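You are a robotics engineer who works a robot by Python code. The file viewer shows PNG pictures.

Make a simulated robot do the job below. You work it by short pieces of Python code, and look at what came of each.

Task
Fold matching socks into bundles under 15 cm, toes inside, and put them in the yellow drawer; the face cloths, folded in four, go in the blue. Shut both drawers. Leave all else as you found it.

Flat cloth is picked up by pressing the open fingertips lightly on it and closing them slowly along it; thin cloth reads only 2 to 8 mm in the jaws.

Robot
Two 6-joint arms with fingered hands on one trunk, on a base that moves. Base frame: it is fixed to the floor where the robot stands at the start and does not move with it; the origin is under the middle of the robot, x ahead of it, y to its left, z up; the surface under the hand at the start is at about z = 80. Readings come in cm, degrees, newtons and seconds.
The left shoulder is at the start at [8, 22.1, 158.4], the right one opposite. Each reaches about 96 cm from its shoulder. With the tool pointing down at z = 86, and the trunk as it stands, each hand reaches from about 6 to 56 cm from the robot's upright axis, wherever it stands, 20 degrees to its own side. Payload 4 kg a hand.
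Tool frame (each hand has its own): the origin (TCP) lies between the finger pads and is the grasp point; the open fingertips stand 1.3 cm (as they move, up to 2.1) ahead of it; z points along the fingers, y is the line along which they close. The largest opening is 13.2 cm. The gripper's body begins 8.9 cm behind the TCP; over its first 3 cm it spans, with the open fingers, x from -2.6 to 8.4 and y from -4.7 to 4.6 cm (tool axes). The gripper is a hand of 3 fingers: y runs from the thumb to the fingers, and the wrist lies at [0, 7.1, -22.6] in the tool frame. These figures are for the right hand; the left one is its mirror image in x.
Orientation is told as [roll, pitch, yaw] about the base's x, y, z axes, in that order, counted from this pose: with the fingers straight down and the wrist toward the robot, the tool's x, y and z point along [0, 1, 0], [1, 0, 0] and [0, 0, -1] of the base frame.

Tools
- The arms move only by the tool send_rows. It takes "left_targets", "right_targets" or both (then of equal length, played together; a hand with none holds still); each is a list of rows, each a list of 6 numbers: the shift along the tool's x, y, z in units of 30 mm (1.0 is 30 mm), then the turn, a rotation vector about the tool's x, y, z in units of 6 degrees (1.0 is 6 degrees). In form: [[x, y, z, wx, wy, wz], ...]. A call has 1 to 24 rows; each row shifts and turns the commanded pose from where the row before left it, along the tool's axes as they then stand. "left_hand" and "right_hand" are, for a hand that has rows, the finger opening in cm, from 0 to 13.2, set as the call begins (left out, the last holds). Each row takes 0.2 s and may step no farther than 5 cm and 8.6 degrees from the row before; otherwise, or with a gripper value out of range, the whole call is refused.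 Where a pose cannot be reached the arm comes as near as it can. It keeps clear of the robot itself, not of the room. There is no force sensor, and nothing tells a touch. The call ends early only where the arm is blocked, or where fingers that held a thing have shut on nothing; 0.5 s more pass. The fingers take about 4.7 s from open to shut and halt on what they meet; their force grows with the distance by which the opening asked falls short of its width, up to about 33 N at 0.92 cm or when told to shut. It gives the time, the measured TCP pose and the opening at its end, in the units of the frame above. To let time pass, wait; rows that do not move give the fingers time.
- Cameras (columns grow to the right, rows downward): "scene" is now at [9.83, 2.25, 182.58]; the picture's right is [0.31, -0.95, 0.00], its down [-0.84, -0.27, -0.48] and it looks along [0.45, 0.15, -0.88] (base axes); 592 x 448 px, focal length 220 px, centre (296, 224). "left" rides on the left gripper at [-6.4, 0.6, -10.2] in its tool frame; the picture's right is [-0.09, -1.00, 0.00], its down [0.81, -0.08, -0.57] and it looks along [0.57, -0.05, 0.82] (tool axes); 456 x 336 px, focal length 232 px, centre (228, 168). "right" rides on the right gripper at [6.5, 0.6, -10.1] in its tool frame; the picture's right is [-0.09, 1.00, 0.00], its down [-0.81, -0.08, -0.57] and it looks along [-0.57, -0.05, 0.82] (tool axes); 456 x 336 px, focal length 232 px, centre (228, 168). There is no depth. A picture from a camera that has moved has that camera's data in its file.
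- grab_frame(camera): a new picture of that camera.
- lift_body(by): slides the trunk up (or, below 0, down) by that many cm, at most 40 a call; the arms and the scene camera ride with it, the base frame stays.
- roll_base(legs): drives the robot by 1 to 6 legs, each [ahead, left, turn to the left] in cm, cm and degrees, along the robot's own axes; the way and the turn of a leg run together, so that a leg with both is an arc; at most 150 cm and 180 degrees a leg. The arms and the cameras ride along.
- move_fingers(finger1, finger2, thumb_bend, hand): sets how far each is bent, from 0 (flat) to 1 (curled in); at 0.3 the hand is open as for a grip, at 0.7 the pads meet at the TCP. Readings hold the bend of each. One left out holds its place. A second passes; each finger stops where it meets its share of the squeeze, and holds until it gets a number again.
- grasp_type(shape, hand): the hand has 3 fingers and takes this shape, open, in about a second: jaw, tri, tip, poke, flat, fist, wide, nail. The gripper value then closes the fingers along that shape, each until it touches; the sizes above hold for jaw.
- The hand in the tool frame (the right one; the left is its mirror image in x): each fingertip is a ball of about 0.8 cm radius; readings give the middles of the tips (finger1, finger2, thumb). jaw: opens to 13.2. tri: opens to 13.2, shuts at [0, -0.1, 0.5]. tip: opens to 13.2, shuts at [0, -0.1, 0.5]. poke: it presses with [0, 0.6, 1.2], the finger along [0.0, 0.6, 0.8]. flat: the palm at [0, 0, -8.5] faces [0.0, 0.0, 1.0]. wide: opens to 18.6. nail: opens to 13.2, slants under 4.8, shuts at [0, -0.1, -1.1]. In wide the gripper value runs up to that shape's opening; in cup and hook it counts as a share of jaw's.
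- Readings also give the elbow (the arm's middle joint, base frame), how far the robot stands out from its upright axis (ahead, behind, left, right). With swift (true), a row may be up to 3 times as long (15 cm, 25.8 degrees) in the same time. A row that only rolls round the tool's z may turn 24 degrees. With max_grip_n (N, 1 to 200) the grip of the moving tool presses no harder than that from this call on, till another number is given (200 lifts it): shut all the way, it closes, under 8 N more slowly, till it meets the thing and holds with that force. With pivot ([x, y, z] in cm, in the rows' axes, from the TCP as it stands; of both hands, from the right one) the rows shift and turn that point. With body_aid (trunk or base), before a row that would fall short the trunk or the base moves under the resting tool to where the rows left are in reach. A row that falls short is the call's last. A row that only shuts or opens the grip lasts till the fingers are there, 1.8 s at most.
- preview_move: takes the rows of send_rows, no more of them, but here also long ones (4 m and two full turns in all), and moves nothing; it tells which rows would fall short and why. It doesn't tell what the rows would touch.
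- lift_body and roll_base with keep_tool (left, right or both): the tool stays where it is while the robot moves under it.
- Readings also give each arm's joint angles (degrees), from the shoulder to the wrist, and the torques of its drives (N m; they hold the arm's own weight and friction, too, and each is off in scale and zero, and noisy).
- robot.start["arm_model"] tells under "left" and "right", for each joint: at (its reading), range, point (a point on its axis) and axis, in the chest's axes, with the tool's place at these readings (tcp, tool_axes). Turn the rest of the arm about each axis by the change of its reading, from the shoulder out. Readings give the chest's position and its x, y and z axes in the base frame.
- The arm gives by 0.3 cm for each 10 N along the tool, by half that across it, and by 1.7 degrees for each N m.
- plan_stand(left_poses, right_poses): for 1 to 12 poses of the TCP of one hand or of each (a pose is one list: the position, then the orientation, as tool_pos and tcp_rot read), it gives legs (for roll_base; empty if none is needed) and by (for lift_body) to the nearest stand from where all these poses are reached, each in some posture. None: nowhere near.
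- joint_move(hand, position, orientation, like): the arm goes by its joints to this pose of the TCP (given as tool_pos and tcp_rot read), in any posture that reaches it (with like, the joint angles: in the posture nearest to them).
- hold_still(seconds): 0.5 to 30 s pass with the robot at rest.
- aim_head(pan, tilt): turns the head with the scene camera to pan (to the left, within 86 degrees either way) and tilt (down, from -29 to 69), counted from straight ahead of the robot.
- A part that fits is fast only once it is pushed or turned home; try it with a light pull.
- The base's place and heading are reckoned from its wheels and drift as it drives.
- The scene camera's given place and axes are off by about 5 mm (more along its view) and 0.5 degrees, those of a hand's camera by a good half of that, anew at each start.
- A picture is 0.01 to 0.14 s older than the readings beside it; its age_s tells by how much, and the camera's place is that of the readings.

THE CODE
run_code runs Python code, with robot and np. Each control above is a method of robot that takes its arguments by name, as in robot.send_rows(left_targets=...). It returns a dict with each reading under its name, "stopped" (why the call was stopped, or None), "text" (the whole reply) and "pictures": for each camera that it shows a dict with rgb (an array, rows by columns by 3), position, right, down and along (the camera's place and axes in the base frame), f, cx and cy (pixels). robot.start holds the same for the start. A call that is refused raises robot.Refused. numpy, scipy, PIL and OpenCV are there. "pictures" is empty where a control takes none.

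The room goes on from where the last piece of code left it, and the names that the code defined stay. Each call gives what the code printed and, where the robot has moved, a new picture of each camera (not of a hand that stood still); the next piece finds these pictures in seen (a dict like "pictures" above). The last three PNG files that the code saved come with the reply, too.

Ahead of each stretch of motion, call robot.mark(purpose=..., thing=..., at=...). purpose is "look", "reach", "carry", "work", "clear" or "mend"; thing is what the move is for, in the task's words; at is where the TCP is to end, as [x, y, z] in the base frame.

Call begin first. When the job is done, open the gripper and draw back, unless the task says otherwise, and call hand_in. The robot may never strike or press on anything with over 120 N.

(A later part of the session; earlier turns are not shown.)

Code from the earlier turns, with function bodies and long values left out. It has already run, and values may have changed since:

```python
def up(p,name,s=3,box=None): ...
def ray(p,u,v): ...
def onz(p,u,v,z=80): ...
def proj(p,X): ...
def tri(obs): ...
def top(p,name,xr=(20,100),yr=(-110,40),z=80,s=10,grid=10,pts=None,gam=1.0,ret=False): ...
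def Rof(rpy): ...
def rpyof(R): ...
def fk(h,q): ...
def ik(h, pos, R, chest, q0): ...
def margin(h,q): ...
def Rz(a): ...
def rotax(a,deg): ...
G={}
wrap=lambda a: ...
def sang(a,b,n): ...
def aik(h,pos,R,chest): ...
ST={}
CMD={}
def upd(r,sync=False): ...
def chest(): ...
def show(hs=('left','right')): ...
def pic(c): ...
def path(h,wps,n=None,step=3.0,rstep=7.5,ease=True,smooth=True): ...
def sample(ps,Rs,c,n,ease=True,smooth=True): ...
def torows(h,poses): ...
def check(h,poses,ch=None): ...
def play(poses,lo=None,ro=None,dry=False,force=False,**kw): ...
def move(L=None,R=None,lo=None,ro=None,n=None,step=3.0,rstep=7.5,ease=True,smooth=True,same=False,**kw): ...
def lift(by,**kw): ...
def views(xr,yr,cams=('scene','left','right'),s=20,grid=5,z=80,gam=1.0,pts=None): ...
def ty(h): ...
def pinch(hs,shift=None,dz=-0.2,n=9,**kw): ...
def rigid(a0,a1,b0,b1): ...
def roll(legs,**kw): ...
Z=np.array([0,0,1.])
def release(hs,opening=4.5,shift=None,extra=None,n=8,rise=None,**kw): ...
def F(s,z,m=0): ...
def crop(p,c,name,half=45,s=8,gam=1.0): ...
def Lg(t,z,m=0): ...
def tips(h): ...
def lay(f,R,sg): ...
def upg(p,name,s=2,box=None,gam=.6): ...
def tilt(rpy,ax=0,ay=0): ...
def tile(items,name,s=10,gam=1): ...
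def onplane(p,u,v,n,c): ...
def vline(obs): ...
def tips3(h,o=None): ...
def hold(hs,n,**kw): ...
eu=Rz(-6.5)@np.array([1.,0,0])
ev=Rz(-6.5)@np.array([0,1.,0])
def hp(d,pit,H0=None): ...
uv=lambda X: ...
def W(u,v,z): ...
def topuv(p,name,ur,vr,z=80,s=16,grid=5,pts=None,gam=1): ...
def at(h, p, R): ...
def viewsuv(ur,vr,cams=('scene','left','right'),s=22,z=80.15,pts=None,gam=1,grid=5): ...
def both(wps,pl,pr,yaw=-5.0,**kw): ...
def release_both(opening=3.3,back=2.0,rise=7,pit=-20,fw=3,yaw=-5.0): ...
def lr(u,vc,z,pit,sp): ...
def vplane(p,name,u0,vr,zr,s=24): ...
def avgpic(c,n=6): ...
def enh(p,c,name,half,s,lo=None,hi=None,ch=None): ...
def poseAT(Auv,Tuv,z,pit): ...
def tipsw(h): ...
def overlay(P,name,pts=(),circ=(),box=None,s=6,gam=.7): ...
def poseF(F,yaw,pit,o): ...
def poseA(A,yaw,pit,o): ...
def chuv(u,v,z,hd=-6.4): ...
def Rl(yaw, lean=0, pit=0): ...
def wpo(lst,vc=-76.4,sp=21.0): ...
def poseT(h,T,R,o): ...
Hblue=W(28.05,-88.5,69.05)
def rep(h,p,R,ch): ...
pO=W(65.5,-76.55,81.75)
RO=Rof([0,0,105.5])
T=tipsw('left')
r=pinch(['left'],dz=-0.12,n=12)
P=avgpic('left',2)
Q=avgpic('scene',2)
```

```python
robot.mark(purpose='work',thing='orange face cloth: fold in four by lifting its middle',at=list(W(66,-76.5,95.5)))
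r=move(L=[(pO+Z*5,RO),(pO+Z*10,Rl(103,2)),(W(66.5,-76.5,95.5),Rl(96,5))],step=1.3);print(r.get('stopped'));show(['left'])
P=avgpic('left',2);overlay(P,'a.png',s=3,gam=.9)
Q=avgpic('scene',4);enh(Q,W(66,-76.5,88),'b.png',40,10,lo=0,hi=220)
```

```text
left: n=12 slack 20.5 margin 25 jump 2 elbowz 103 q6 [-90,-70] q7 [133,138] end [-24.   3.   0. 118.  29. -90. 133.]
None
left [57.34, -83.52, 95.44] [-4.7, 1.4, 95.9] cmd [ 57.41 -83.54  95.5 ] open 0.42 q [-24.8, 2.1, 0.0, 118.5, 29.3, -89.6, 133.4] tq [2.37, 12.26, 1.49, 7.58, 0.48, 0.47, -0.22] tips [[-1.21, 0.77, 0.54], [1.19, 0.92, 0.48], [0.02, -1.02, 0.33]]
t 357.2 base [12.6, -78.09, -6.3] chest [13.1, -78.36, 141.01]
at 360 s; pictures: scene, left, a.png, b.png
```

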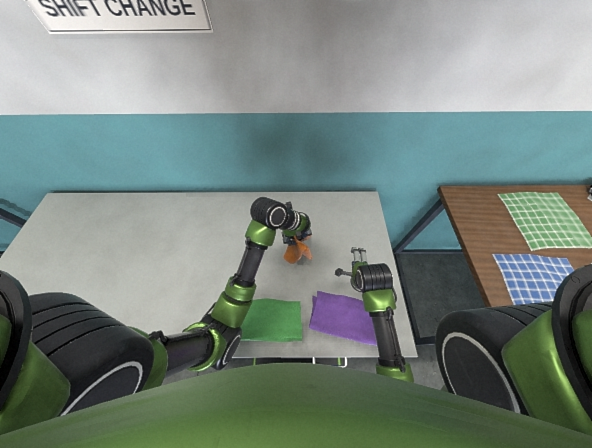

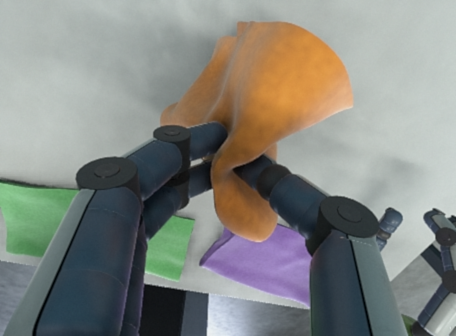

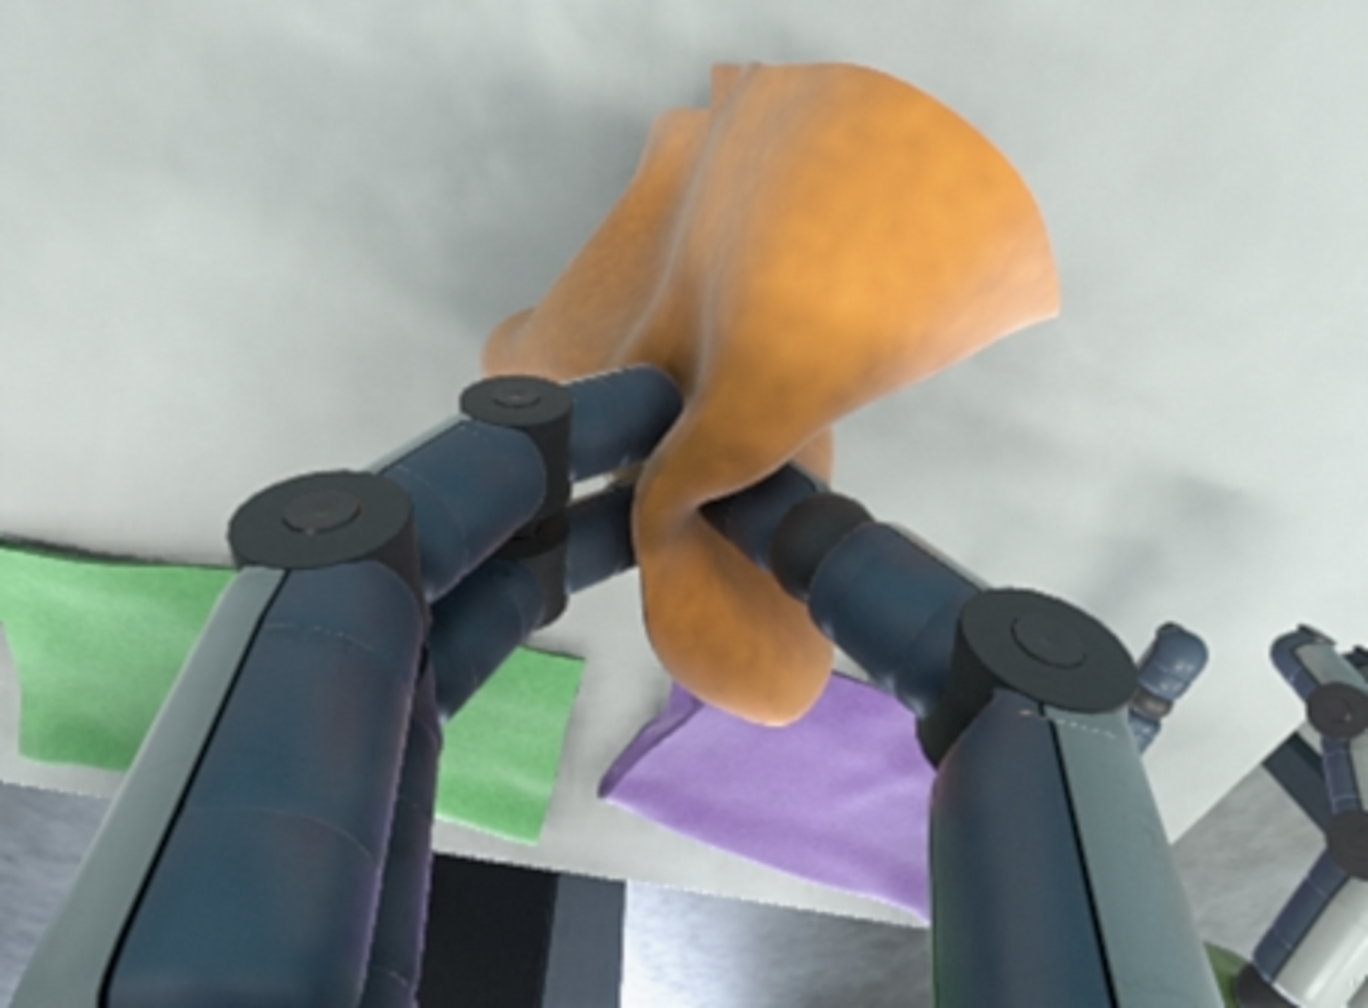

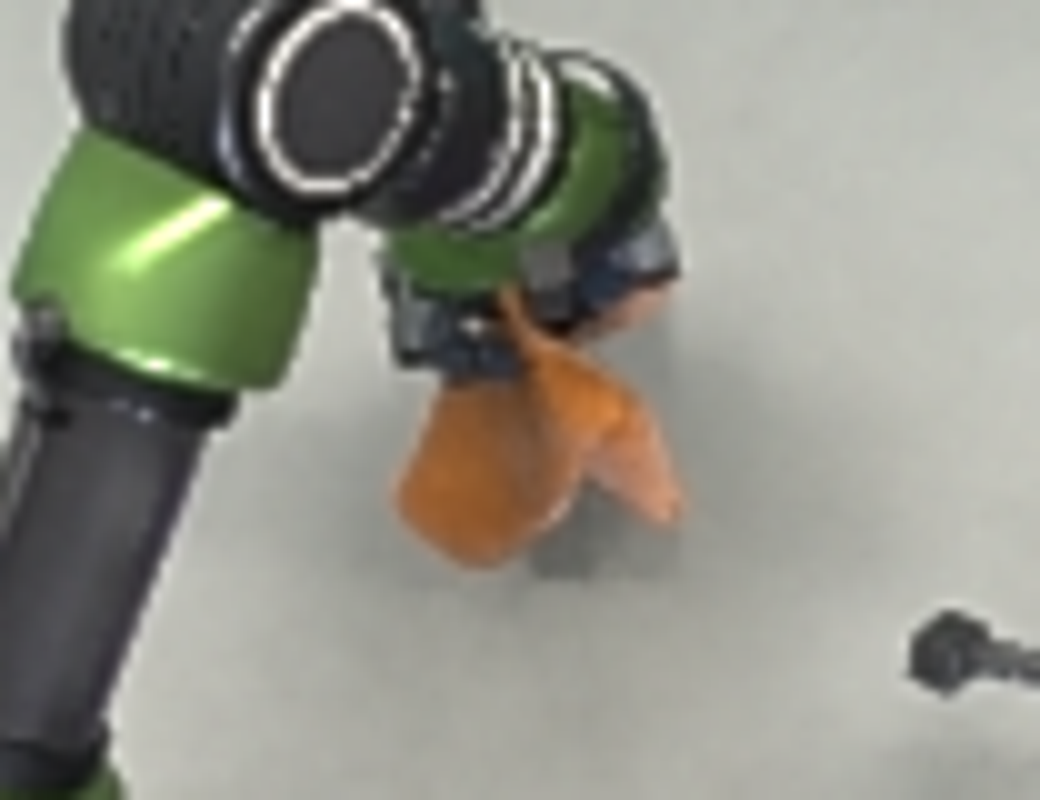

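```python
for bu,bv,cz in((-16,-82,141),(-16,-85,141),(-15,-84,139)):
    ch=chuv(bu+.5,bv,cz);print('base',bu,bv,cz)
    items=[('pre','right',*hp(7,-70,Hblue)),('grip','right',*hp(0,-81,Hblue)),('9','right',*hp(9,-74,Hblue)),('15','right',*hp(15,-62,Hblue)),('23','right',*hp(23,-48,Hblue)),('23b','right',*hp(23,-38,Hblue)),
      ('green','left',W(42,-65,81.7),Rof([0,0,83.5])),('green up','left',W(42,-65,95),Rl(83.5,10)),('purple','left',W(42.5,-95,81.7),Rof([0,0,72])),('purple up','left',W(42,-95,95),Rl(80,5)),
      ('Ld0','left',W(21,-76,80),Rof([0,-30,83.5])),('Ld1','left',W(21,-97,69),Rof([0,-24,83.5])),('Ld2','left',W(21,-99.5,68),Rof([0,-8,83.5])),('Ltop','left',W(21,-76,94),Rof([0,-15,83.5]))]
    for n,h,p,R in items:
        m,sl,q,el=rep(h,p,R,ch);print(f'   {n:9s} m{m:4.0f} s{sl:4.0f}',q.round(),uv(el).round(),uv(p+R@G[h]['wt']).round())
```

```text
base -16 -82 141
   pre       m  48 s  11 [-54. -18.   0.  76. -35. -45.  76.] [ -12. -110.  104.] [  3. -88.  83.]
   grip      m  57 s   6 [-44.  -9.   0.  61. -56. -33.  88.] [  -9. -106.  103.] [  8. -88.  79.]
   9         m  45 s  10 [-62. -18.   0.  74. -43. -46.  90.] [ -12. -111.  104.] [  0. -88.  82.]
   15        m  36 s  14 [-71. -24.   0.  84. -25. -56.  84.] [ -12. -115.  105.] [ -2. -88.  85.]
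   23        m  24 s  17 [-83. -27.   0.  93.  -9. -65.  87.] [  -9. -118.  106.] [ -6. -88.  88.]
   23b       m  36 s  19 [-71. -28.   0.  96.   2. -70.  70.] [ -12. -117.  106.] [ -2. -88.  90.]
   green     m  22 s  10 [  2.  19.   0.  73.  40. -93.  89.] [  8. -59. 107.] [ 42. -58. 104.]
   green up  m  12 s  20 [   3.   15.    0.  100.   42. -103.   98.] [  6. -59. 106.] [ 38. -58. 117.]
   purple    m  41 s   3 [-28.  37.   0.  43.  40. -72.  97.] [ 15. -72. 114.] [ 44. -88. 104.]
   purple up m  30 s  11 [-30.  30.   0.  78.  33. -85. 119.] [ 11. -71. 111.] [ 40. -88. 118.]
   Ld0       m  25 s  20 [-36.  -4.   0.  99.   8. -90. 126.] [ -7. -61. 103.] [ 21. -81. 103.]
   Ld1       m  33 s   3 [-54.  24.   0.  46.  11. -57. 139.] [  3. -75. 108.] [  21. -100.   92.]
   Ld2       m  46 s   4 [-51.  18.   0.  53.  27. -48. 126.] [  2. -72. 106.] [ 21. -96.  91.]
   Ltop      m   8 s  32 [ -27.   -4.    0.  125.   23. -107.  127.] [ -7. -61. 103.] [ 21. -75. 118.]
base -16 -85 141
   pre       m  48 s  10 [-59. -14.   0.  73. -35. -48.  80.] [ -11. -112.  104.] [  3. -88.  83.]
   grip      m  56 s   6 [-49.  -6.   0.  58. -56. -37.  92.] [  -8. -107.  103.] [  8. -88.  79.]
   9         m  41 s   9 [-66. -15.   0.  71. -42. -49.  92.] [ -10. -113.  104.] [  0. -88.  82.]
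   15        m  33 s  13 [-74. -20.   0.  82. -25. -58.  86.] [ -10. -116.  104.] [ -2. -88.  85.]
   23        m  23 s  16 [-84. -23.   0.  91.  -9. -67.  88.] [  -9. -118.  105.] [ -6. -88.  88.]
   23b       m  33 s  18 [-74. -24.   0.  94.   2. -71.  73.] [ -11. -118.  105.] [ -2. -88.  90.]
   green     m  20 s  10 [  6.  19.   0.  73.  40. -95.  87.] [  8. -61. 107.] [ 42. -58. 104.]
   green up  m   9 s  20 [   6.   16.    0.  100.   43. -106.   96.] [  6. -62. 106.] [ 38. -58. 117.]
   purple    m  39 s   4 [-26.  34.   0.  49.  40. -76.  97.] [ 14. -74. 112.] [ 44. -88. 104.]
   purple up m  28 s  13 [-27.  28.   0.  82.  34. -87. 117.] [ 11. -73. 110.] [ 40. -88. 118.]
   Ld0       m  25 s  21 [-32.  -6.   0. 102.   9. -90. 122.] [ -8. -63. 103.] [ 21. -81. 103.]
   Ld1       m  35 s   5 [-52.  18.   0.  54.  12. -60. 137.] [  2. -75. 107.] [  21. -100.   92.]
   Ld2       m  47 s   6 [-48.  13.   0.  59.  27. -51. 125.] [  0. -72. 105.] [ 21. -96.  91.]
   Ltop      m   6 s  33 [ -23.   -6.    0.  127.   25. -109.  123.] [ -8. -63. 103.] [ 21. -75. 118.]
base -15 -84 139
   pre       m  47 s  12 [-60. -18.   0.  80. -34. -51.  79.] [ -11. -113.  102.] [  3. -88.  83.]
   grip      m  55 s   8 [-50. -11.   0.  67. -52. -39.  86.] [  -9. -109.  102.] [  8. -88.  79.]
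   9         m  40 s  12 [-67. -19.   0.  78. -40. -53.  91.] [ -10. -114.  102.] [  0. -88.  82.]
   15        m  31 s  15 [-76. -23.   0.  88. -24. -62.  87.] [ -10. -117.  103.] [ -2. -88.  85.]
   23        m  20 s  19 [-87. -26.   0.  96.  -8. -70.  90.] [  -7. -119.  104.] [ -6. -88.  88.]
   23b       m  31 s  20 [-76. -27.   0.  99.   2. -73.  76.] [ -10. -119.  104.] [ -2. -88.  90.]
   green     m  17 s  12 [  5.  17.   0.  79.  40. -98.  90.] [  8. -61. 104.] [ 42. -58. 104.]
   green up  m   7 s  22 [   5.   15.    0.  104.   43. -108.   99.] [  6. -61. 104.] [ 38. -58. 117.]
   purple    m  37 s   5 [-27.  32.   0.  56.  39. -78. 101.] [ 14. -72. 109.] [ 44. -88. 104.]
   purple up m  26 s  14 [-29.  28.   0.  85.  33. -89. 120.] [ 12. -72. 108.] [ 40. -88. 118.]
   Ld0       m  22 s  23 [-34.  -7.   0. 106.   8. -93. 125.] [ -7. -62. 101.] [ 21. -81. 103.]
   Ld1       m  32 s   6 [-54.  17.   0.  59.  11. -64. 140.] [  2. -74. 104.] [  21. -100.   92.]
   Ld2       m  43 s   7 [-50.  12.   0.  65.  25. -53. 129.] [  0. -71. 103.] [ 21. -96.  91.]
   Ltop      m   3 s  35 [ -25.   -5.    0.  130.   24. -112.  127.] [ -6. -62. 101.] [ 21. -75. 118.]
at 360 s; pictures: none, as the robot has not moved
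```

```python
robot.mark(purpose='reach',thing="blue drawer's handle",at=list(W(24,-104,89)))
r=roll([[-37.6,-6.6,0]]);print(r.get('stopped'));show();print(uv(np.array(chest()[:3])))
Q=avgpic('scene',6);overlay(Q,'a.png',pts=[Hblue],box=(200,200,400,340),s=7,gam=.8)
topuv(Q,'b.png',(22,56),(-118,-48),z=80.0,s=18)
overlay(pic('left'),'c.png',s=2)
```

```text
None
left [20.7, -85.95, 95.33] [-4.8, 1.3, 96.0] cmd [ 20.7  -85.95  95.33] open 0.42 q [-24.9, 2.0, 0.0, 118.5, 29.1, -89.5, 133.4] tq [1.79, 12.05, 1.31, 7.29, 0.51, 0.47, -0.13] tips [[-1.21, 0.77, 0.54], [1.19, 0.92, 0.48], [0.02, -1.02, 0.33]]
right [13.74, -106.89, 88.97] [-0.2, -51.9, -12.0] cmd [  13.74 -106.89   88.97] open 3.15 q [-5.0, -30.3, 0.0, 129.7, -2.4, -87.5, 10.8] tq [0.41, -0.9, 0.34, 8.4, -0.26, 0.26, -0.1] tips [[1.23, 2.31, 0.55], [-1.17, 2.46, 0.5], [-0.02, -2.47, 0.35]]
t 362.2 base [-24.28, -80.84, -6.5] chest [-23.48, -80.79, 141.01]
[-14.2 -82.9 141. ]
at 364 s; pictures: scene, right, left, a.png, b.png, c.png
```

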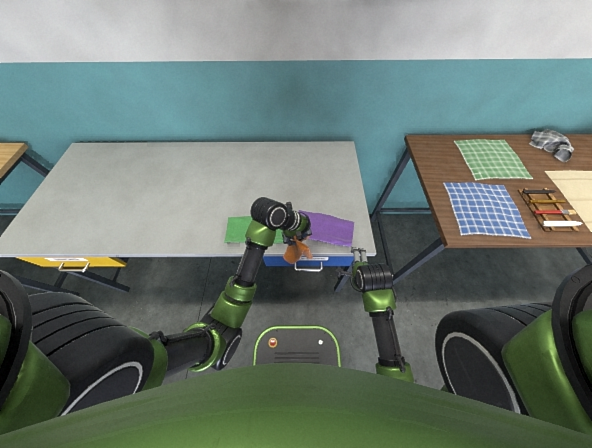

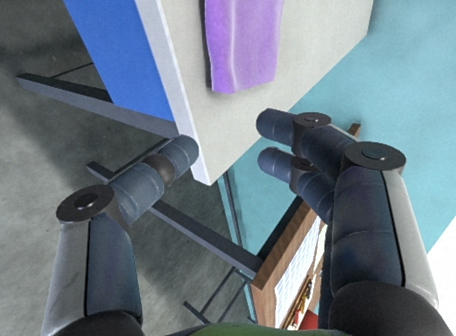

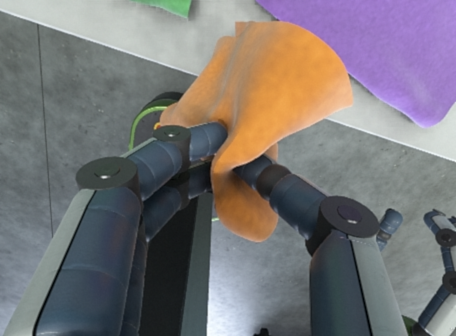

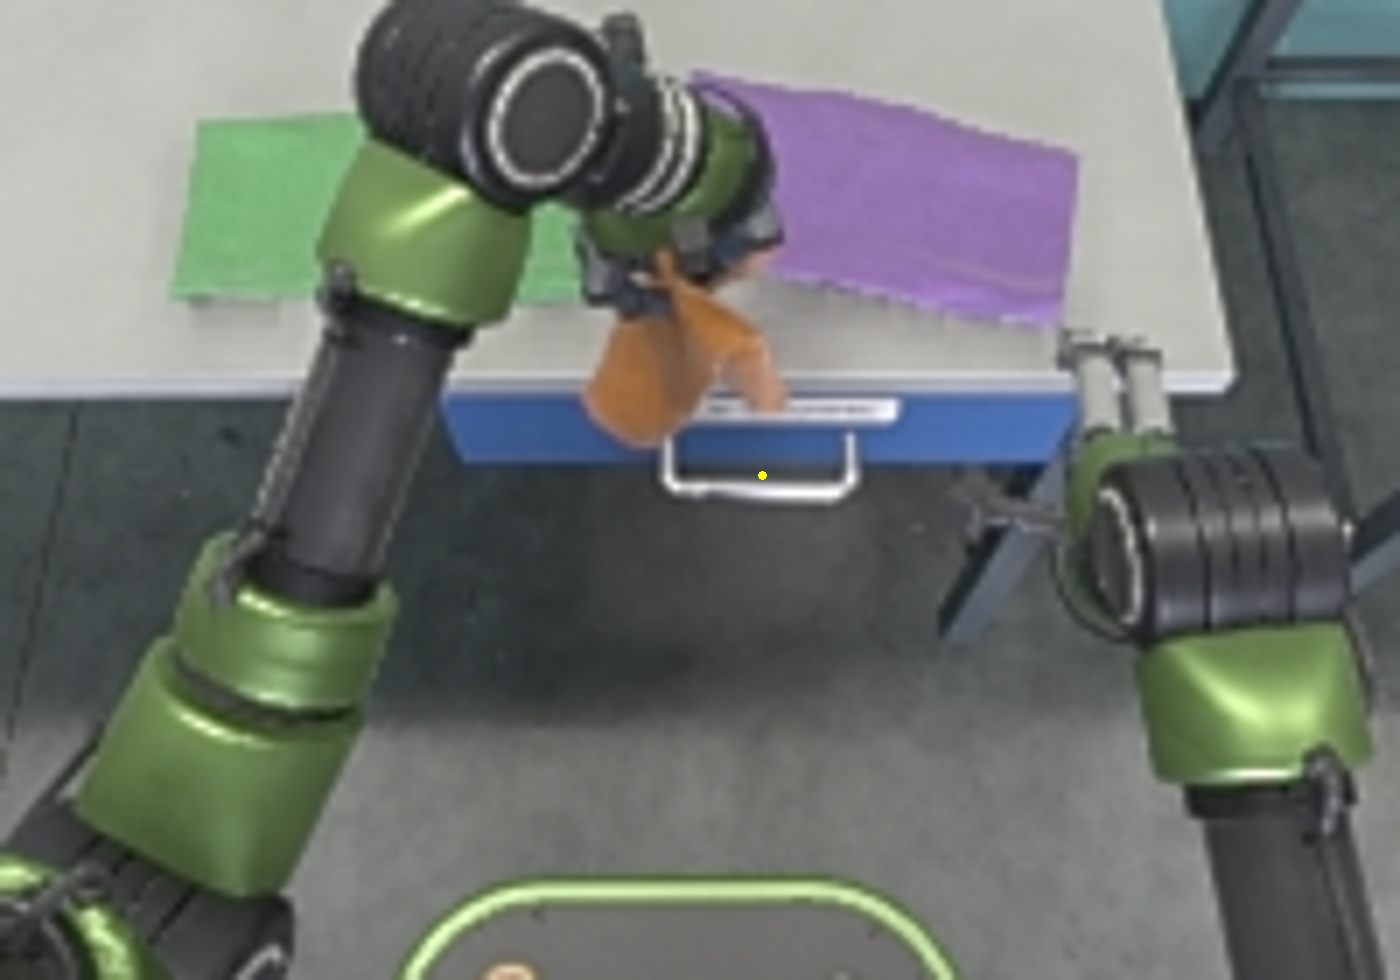

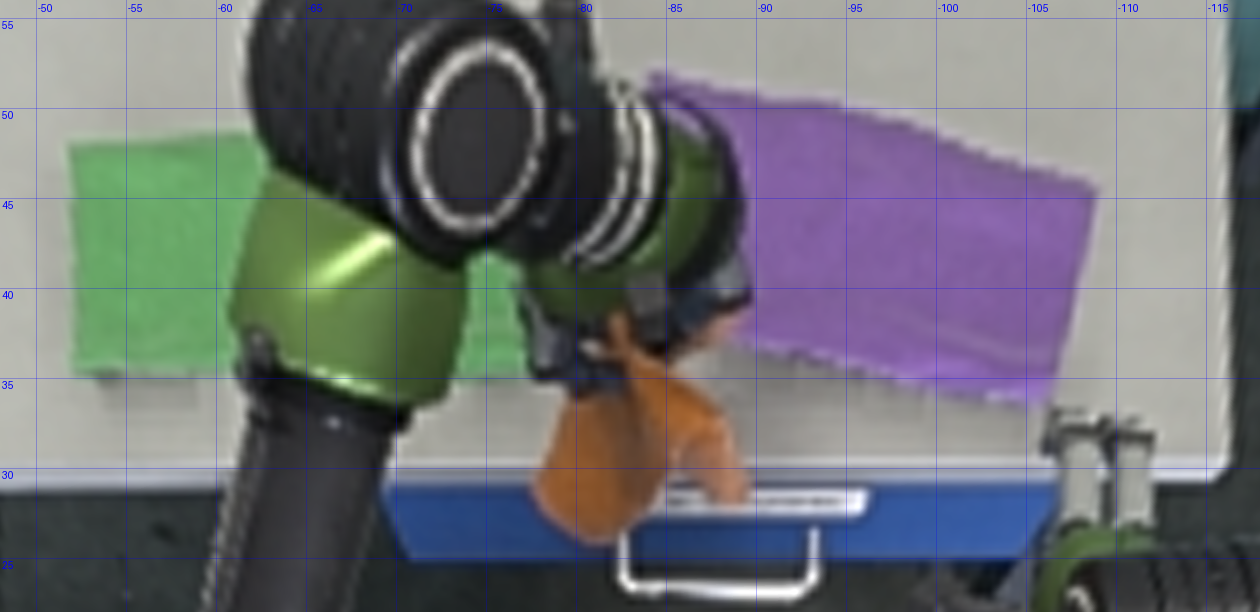

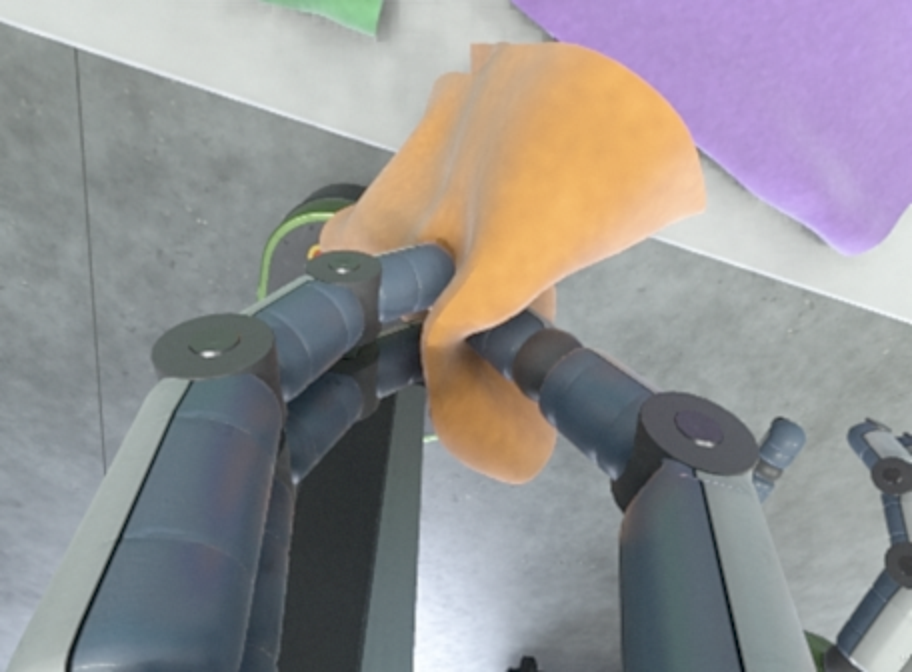

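```python
pg,Rg_=hp(5.6,-81,Hblue)
robot.mark(purpose='reach',thing="blue drawer's handle",at=list(hp(0,-81,Hblue)[0]))
r=move(R=[(W(21.8,-98,80.5),Rof([0,-64,-9])),(W(21.3,-90.5,71.2),Rof([0,-78,-6.5])),(pg,Rg_)],step=2.7);print(r.get('stopped'));show(['right'])
RC=avgpic('right',3);T=tipsw('right');print([uv(t) for t in T])
overlay(RC,'a.png',pts=[Hblue+ev*d for d in(-5.8,-3,0,3,5.8)],circ=T,s=3,gam=.8)
```

```text
right: n=12 slack 7.5 margin 19 jump 11 elbowz 104 q6 [-83,-44] q7 [14,101] end [-61. -14.   0.  65. -56. -44. 101.]
None
right [13.45, -90.59, 68.8] [0.0, -81.0, -6.5] cmd [ 13.51 -90.61  68.75] open 3.15 q [-61.5, -14.1, 0.0, 65.4, -55.7, -44.5, 101.0] tq [0.85, 1.61, 0.2, 6.19, -0.62, -0.08, -0.12] tips [[1.23, 2.31, 0.55], [-1.17, 2.46, 0.5], [-0.02, -2.47, 0.35]]
t 367.9 base [-24.33, -80.85, -6.5] chest [-23.77, -80.81, 141.01]
[array([ 24.5, -87.3,  71. ]), array([ 24.5, -89.7,  71.2]), array([ 23.6, -88.5,  66.3])]
at 368 s; pictures: scene, right, a.png
```

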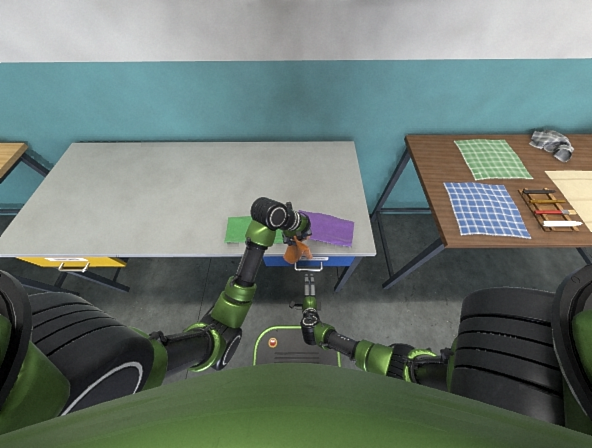

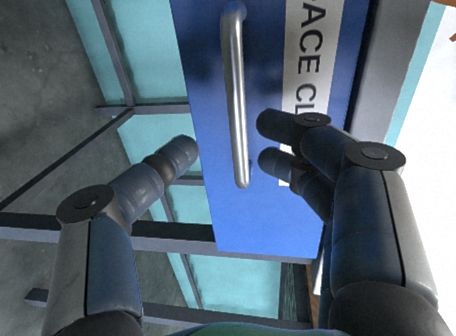

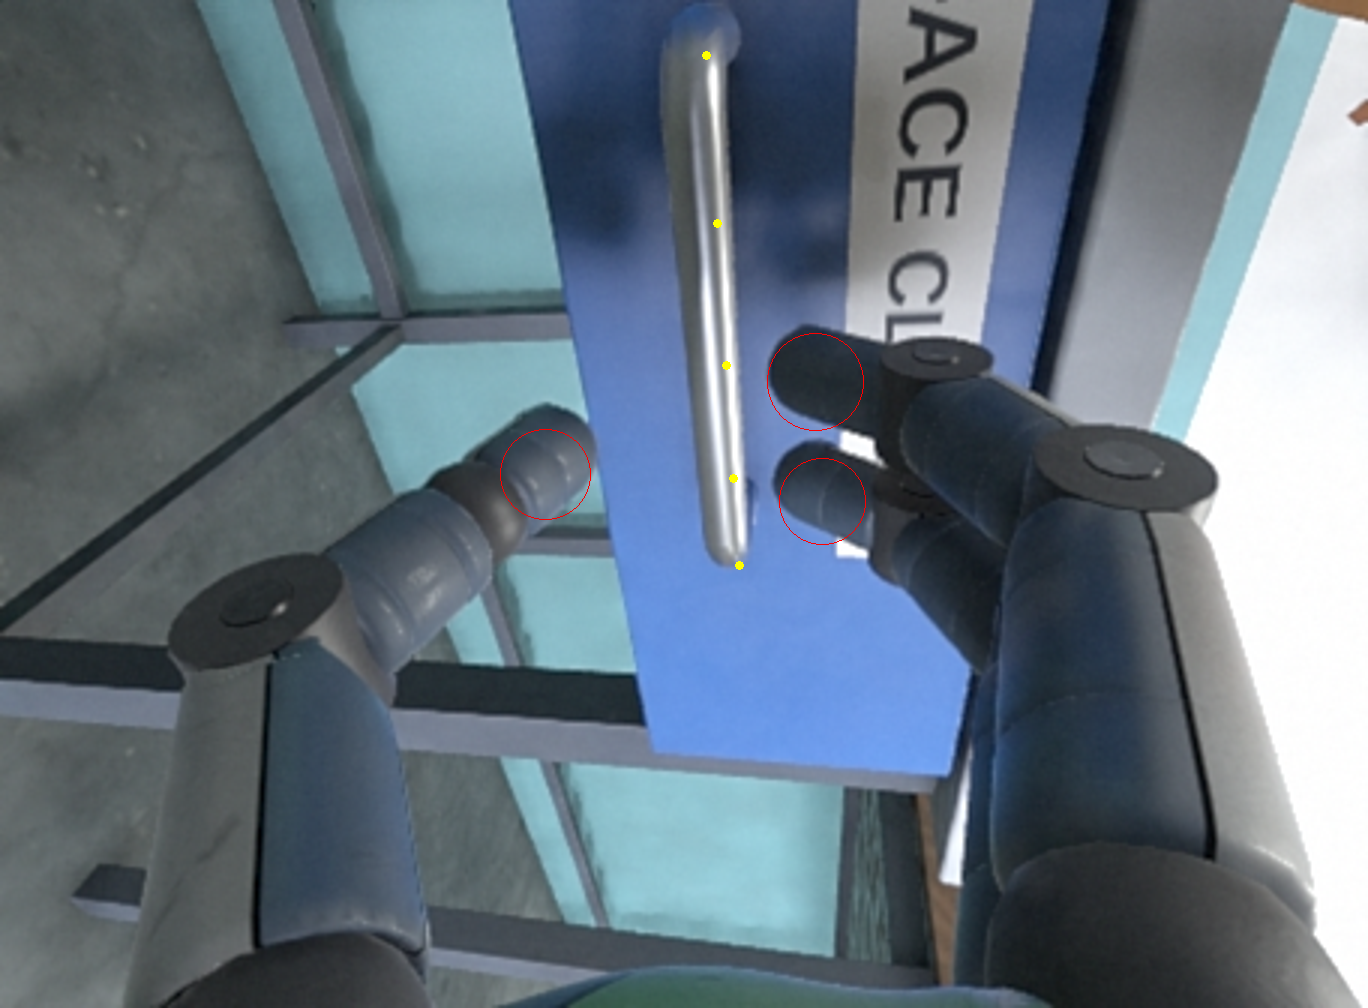

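```python
print(uv(RC['position']))
for uu in(27.5,28.05,28.6):
    print(uu,[uv(onplane(RC,x/3-.33,y/3-.33,eu,uu)).tolist() for x,y in((695,62),(725,548),(686,300),(736,300))])
for uu in(31,31.5,32):
    print(uu,[uv(onplane(RC,x/3-.33,y/3-.33,eu,uu)).tolist() for x,y in((706,36),(653,750),(950,773),(1108,5),(513,5))])
print('table edge by right cam',[uv(onz(RC,x/3-.33,y/3-.33,80)).tolist() for x,y in((1290,5),(1158,420))])
for px in((295.3,270),(321.9,270.6)): print('scene bar end',uv(onz(Q,*px,68.85)))
```

```text
[ 13.8 -82.1  71. ]
27.5 [[27.5, -82.8, 68.9], [27.5, -93.3, 68.8], [27.5, -86.8, 68.4], [27.5, -86.9, 69.4]]
28.05 [[28.0, -82.8, 68.8], [28.0, -93.7, 68.7], [28.1, -87.0, 68.3], [28.0, -87.1, 69.3]]
28.6 [[28.6, -82.8, 68.8], [28.6, -94.2, 68.6], [28.6, -87.2, 68.2], [28.6, -87.2, 69.3]]
31 [[31.0, -82.5, 68.7], [31.0, -107.2, 64.5], [31.0, -107.2, 76.4], [31.0, -82.7, 76.3], [31.0, -81.6, 64.6]]
31.5 [[31.5, -82.5, 68.6], [31.5, -107.9, 64.3], [31.5, -107.9, 76.5], [31.5, -82.7, 76.5], [31.5, -81.6, 64.5]]
32 [[32.0, -82.5, 68.5], [32.0, -108.7, 64.1], [32.0, -108.6, 76.7], [32.0, -82.7, 76.6], [32.0, -81.6, 64.3]]
table edge by right cam [[32.1, -83.1, 80.0], [31.9, -92.1, 80.0]]
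scene bar end [ 26.9 -82.5  68.8]
scene bar end [ 26.7 -94.6  68.8]
at 368 s; pictures: none, as the robot has not moved
```

```python
Hblue=W(28.05,-88.3,68.9)
r=move(R=[hp(0,-81,Hblue)],n=5)
r=hold(['right'],5,ro=0);show(['right'])
overlay(pic('right'),'a.png',s=2,gam=.8)
robot.mark(purpose='work',thing='blue drawer',at=list(hp(23,-48,Hblue)[0]))
r=move(R=[hp(5,-80,Hblue)],n=8,ease=False);print(r.get('stopped'));show(['right']);print(uv(np.array(ST['right_tool_pos'])))
```

```text
right: n=5 slack 6.2 margin 48 jump 3 elbowz 103 q6 [-42,-36] q7 [92,99] end [-49.  -9.   0.  60. -57. -36.  92.]
  right: n=5 slack 6.2 margin 57 jump 0 elbowz 103 q6 [-36,-36] q7 [92,92] end [-49.  -9.   0.  60. -57. -36.  92.]
right [19.08, -91.09, 68.65] [0.2, -81.0, -6.7] cmd [ 19.1  -91.05  68.6 ] open 0.0 q [-48.8, -9.3, 0.0, 60.9, -56.9, -36.4, 92.0] tq [0.09, 3.63, 0.35, 6.69, -0.59, -0.05, -0.19] tips [[1.19, 0.51, 0.42], [-1.21, 0.41, 0.49], [-0.01, -0.59, 0.3]]
t 372.1 base [-24.33, -80.85, -6.5] chest [-23.74, -80.81, 141.02]
  right: n=8 slack 6.4 margin 48 jump 1 elbowz 103 q6 [-43,-37] q7 [92,98] end [-59. -13.   0.  65. -54. -43.  98.]
None
right [14.41, -90.57, 68.44] [-0.3, -80.1, -6.3] cmd [ 14.13 -90.48  68.58] open 0.0 q [-59.1, -13.3, 0.0, 64.7, -54.9, -42.9, 98.4] tq [-1.55, 0.28, 0.45, 7.44, -0.98, -0.31, -0.09] tips [[1.24, -0.01, 0.25], [-1.28, 0.04, 0.34], [-0.03, -0.27, 0.06]]
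t 374.3 base [-24.33, -80.85, -6.5] chest [-23.58, -80.84, 141.01]
[ 24.6 -88.4  68.4]
at 374 s; pictures: scene, right, a.png
```

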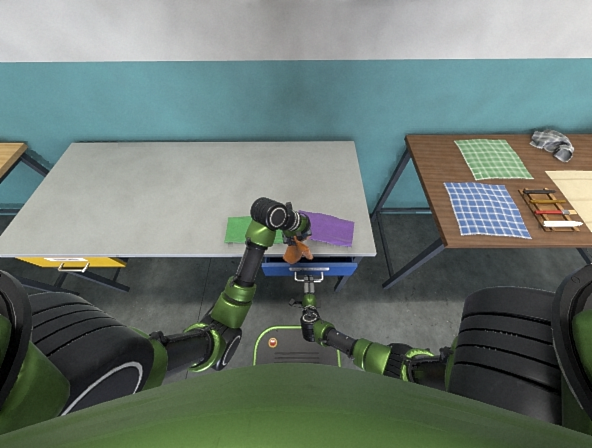

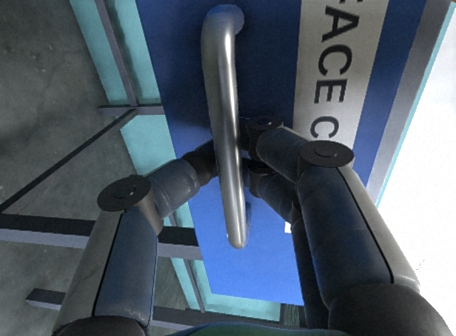

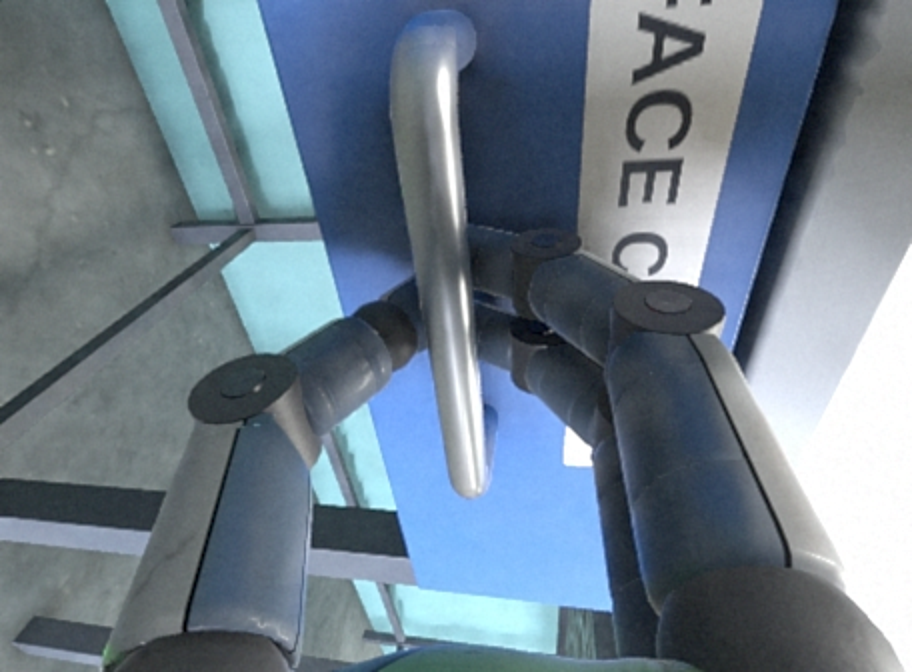

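```python
pL0,RL0=CMD['left']
r=move(R=[hp(10,-73,Hblue),hp(16,-62,Hblue),hp(23,-50,Hblue)],L=[(W(28.5,-81.5,95.2),Rof([-3,-1,93])),(W(25,-78.5,94.5),Rof([-1,-6,88])),(W(21.5,-76.5,93),Rof([0,-14,83.5]))],same=True,step=1.25);print(r.get('stopped'));show();print(uv(np.array(ST['right_tool_pos'])))
Q=avgpic('scene',6);overlay(Q,'a.png',box=(220,210,400,350),s=7,gam=.7)
LC=avgpic('left',2);overlay(LC,'b.png',s=3,gam=.7)
topuv(Q,'c.png',(2,36),(-114,-62),z=75,s=22,gam=.7,grid=2)
```

```text
left: n=16 slack 28.6 margin 10 jump 1 elbowz 103 q6 [-105,-90] q7 [126,133] end [ -26.   -6.    0.  125.   24. -105.  126.]
  right: n=16 slack 7.9 margin 17 jump 3 elbowz 104 q6 [-66,-44] q7 [92,97] end [-90. -25.   0.  91. -11. -66.  95.]
None
left [12.52, -78.43, 93.06] [-0.2, -14.1, 83.4] cmd [ 12.7  -78.44  93.  ] open 0.5 q [-27.5, -6.6, 0.0, 125.8, 23.6, -105.2, 126.1] tq [1.68, 7.38, 1.52, 7.2, 0.19, 0.17, -0.24] tips [[-1.21, 0.77, 0.54], [1.19, 0.92, 0.48], [0.02, -1.02, 0.33]]
right [-3.77, -88.49, 67.72] [-0.4, -50.2, -5.9] cmd [ -4.03 -88.41  68.  ] open 0.0 q [-90.3, -25.4, 0.0, 90.4, -11.4, -65.7, 95.0] tq [-1.62, 0.02, 0.27, 9.74, 0.55, -0.01, -0.09] tips [[1.19, 0.01, 0.28], [-1.28, 0.04, 0.34], [-0.03, -0.16, 0.06]]
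t 378.1 base [-24.33, -80.85, -6.5] chest [-23.65, -80.85, 141.01]
[  6.3 -88.3  67.7]
at 379 s; pictures: scene, right, left, a.png, b.png, c.png
```

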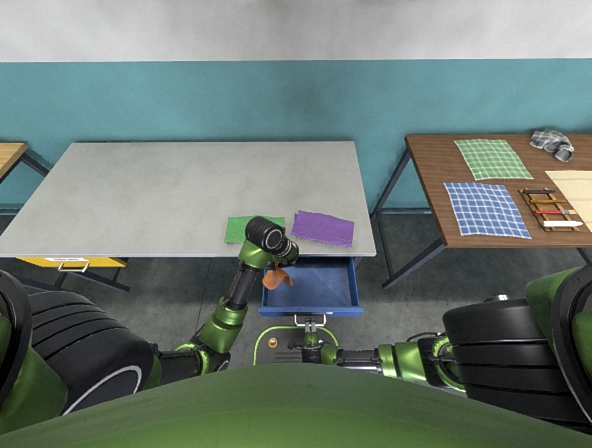

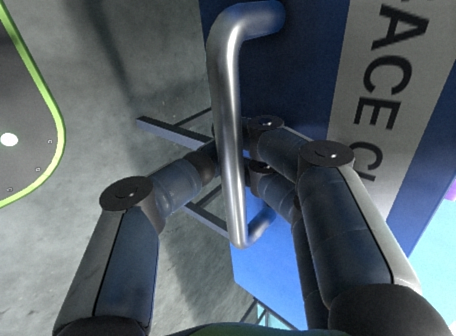

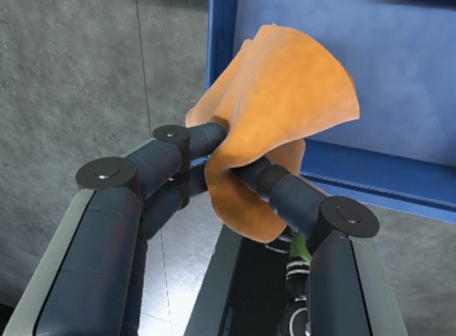

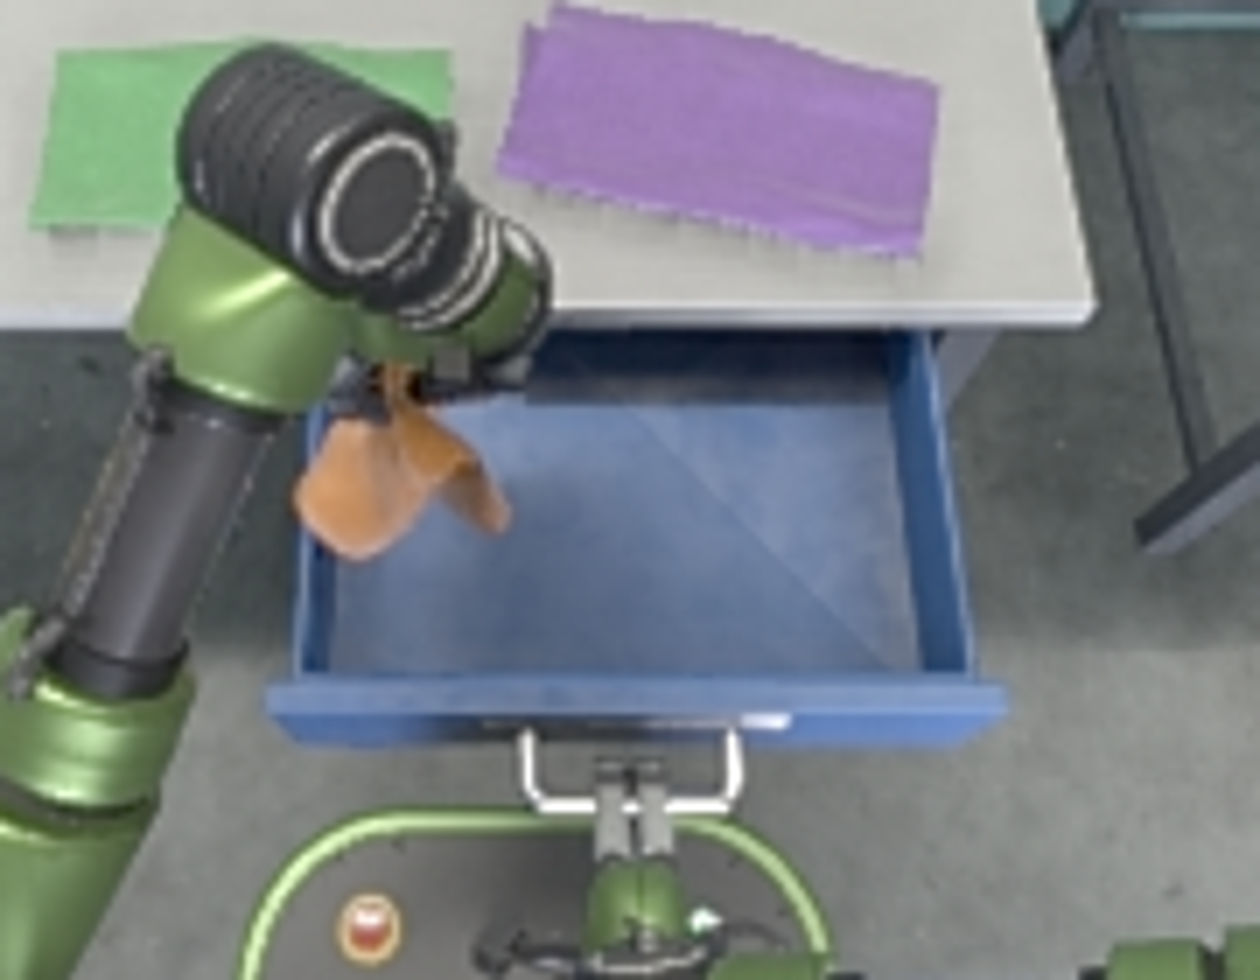

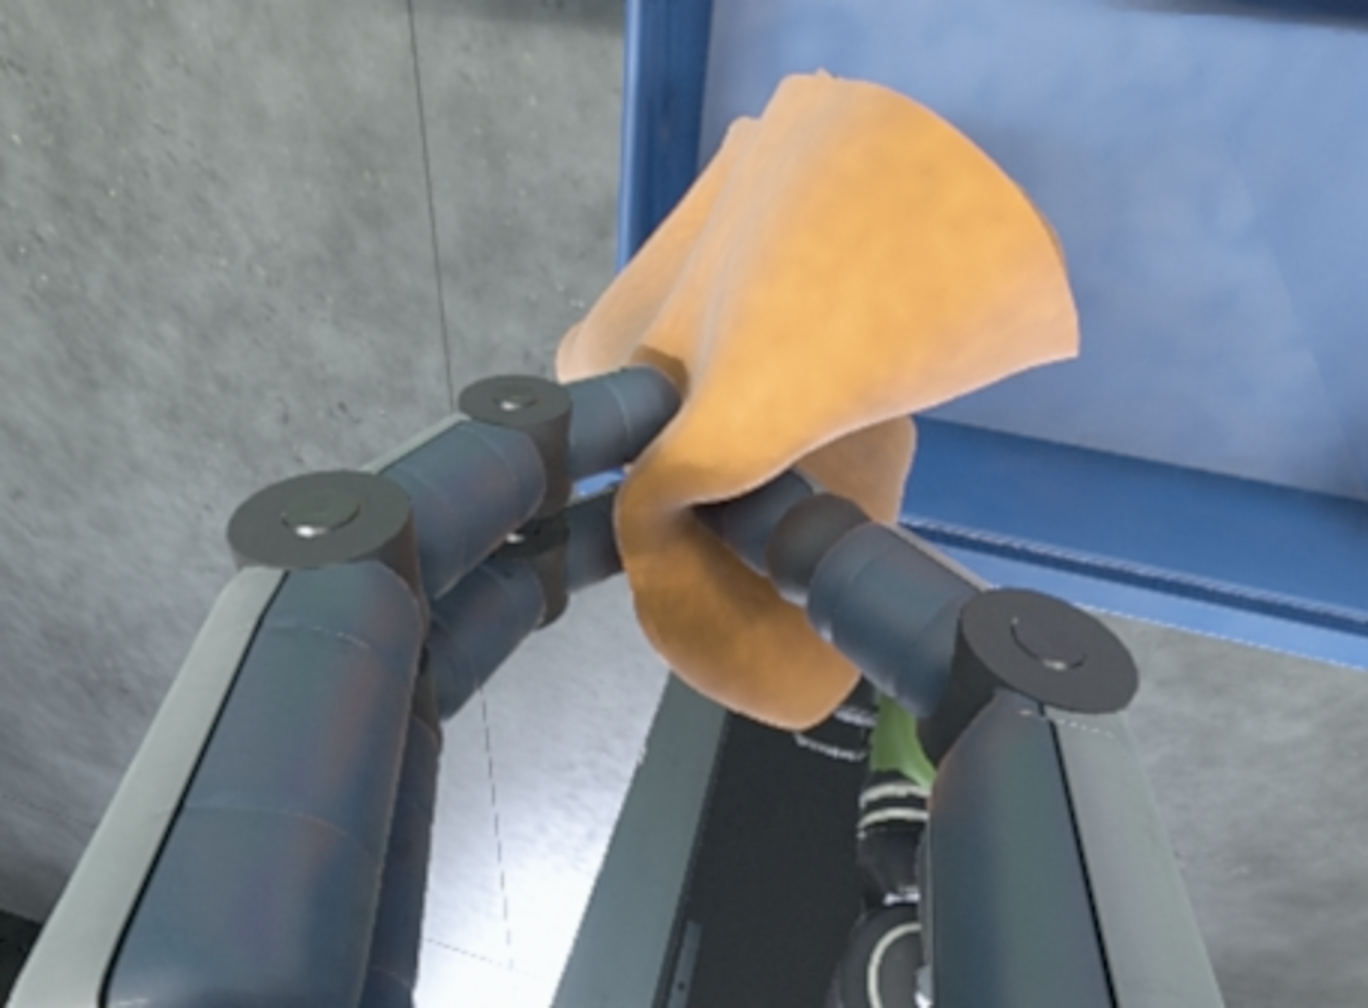

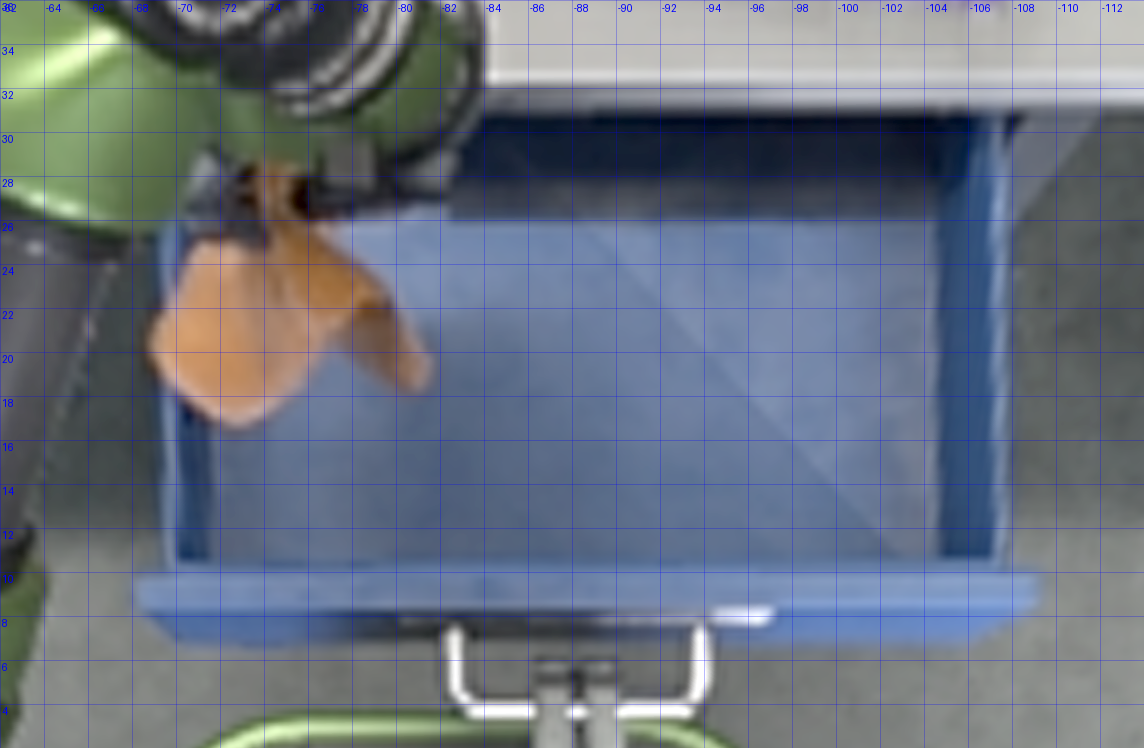

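```python
def Ld(v,z,pit,u=21.0,yaw=83.5): return (W(u,v,z),Rof([0,pit,yaw]))
robot.mark(purpose='carry',thing='orange face cloth, folded in four, into the blue drawer',at=list(W(21,-98,68.3)))
r=move(L=[Ld(-78.3,85,-25),Ld(-80,78.8,-33),Ld(-85,76.4,-36),Ld(-91,73.8,-36)],step=1.7);print(r.get('stopped'));show(['left'])
Q=avgpic('scene',5);topuv(Q,'a.png',(8,36),(-110,-66),z=67,s=26,gam=.7,grid=2)
LC=avgpic('left',2);overlay(LC,'b.png',s=3,gam=.8)
```

```text
left: n=17 slack 7.4 margin 11 jump 4 elbowz 103 q6 [-104,-77] q7 [126,143] end [-53.  15.   0.  65.   3. -77. 143.]
None
left [10.36, -92.82, 73.87] [0.2, -35.9, 83.2] cmd [ 10.56 -92.79  73.8 ] open 0.5 q [-54.2, 15.1, 0.0, 65.4, 2.5, -77.2, 143.3] tq [1.21, 17.17, 1.47, 6.94, -0.05, 0.1, -0.07] tips [[-1.2, 0.82, 0.49], [1.19, 0.92, 0.48], [-0.08, -0.94, 0.27]]
t 382.8 base [-24.33, -80.85, -6.5] chest [-23.63, -80.95, 141.01]
at 383 s; pictures: scene, left, a.png, b.png
```

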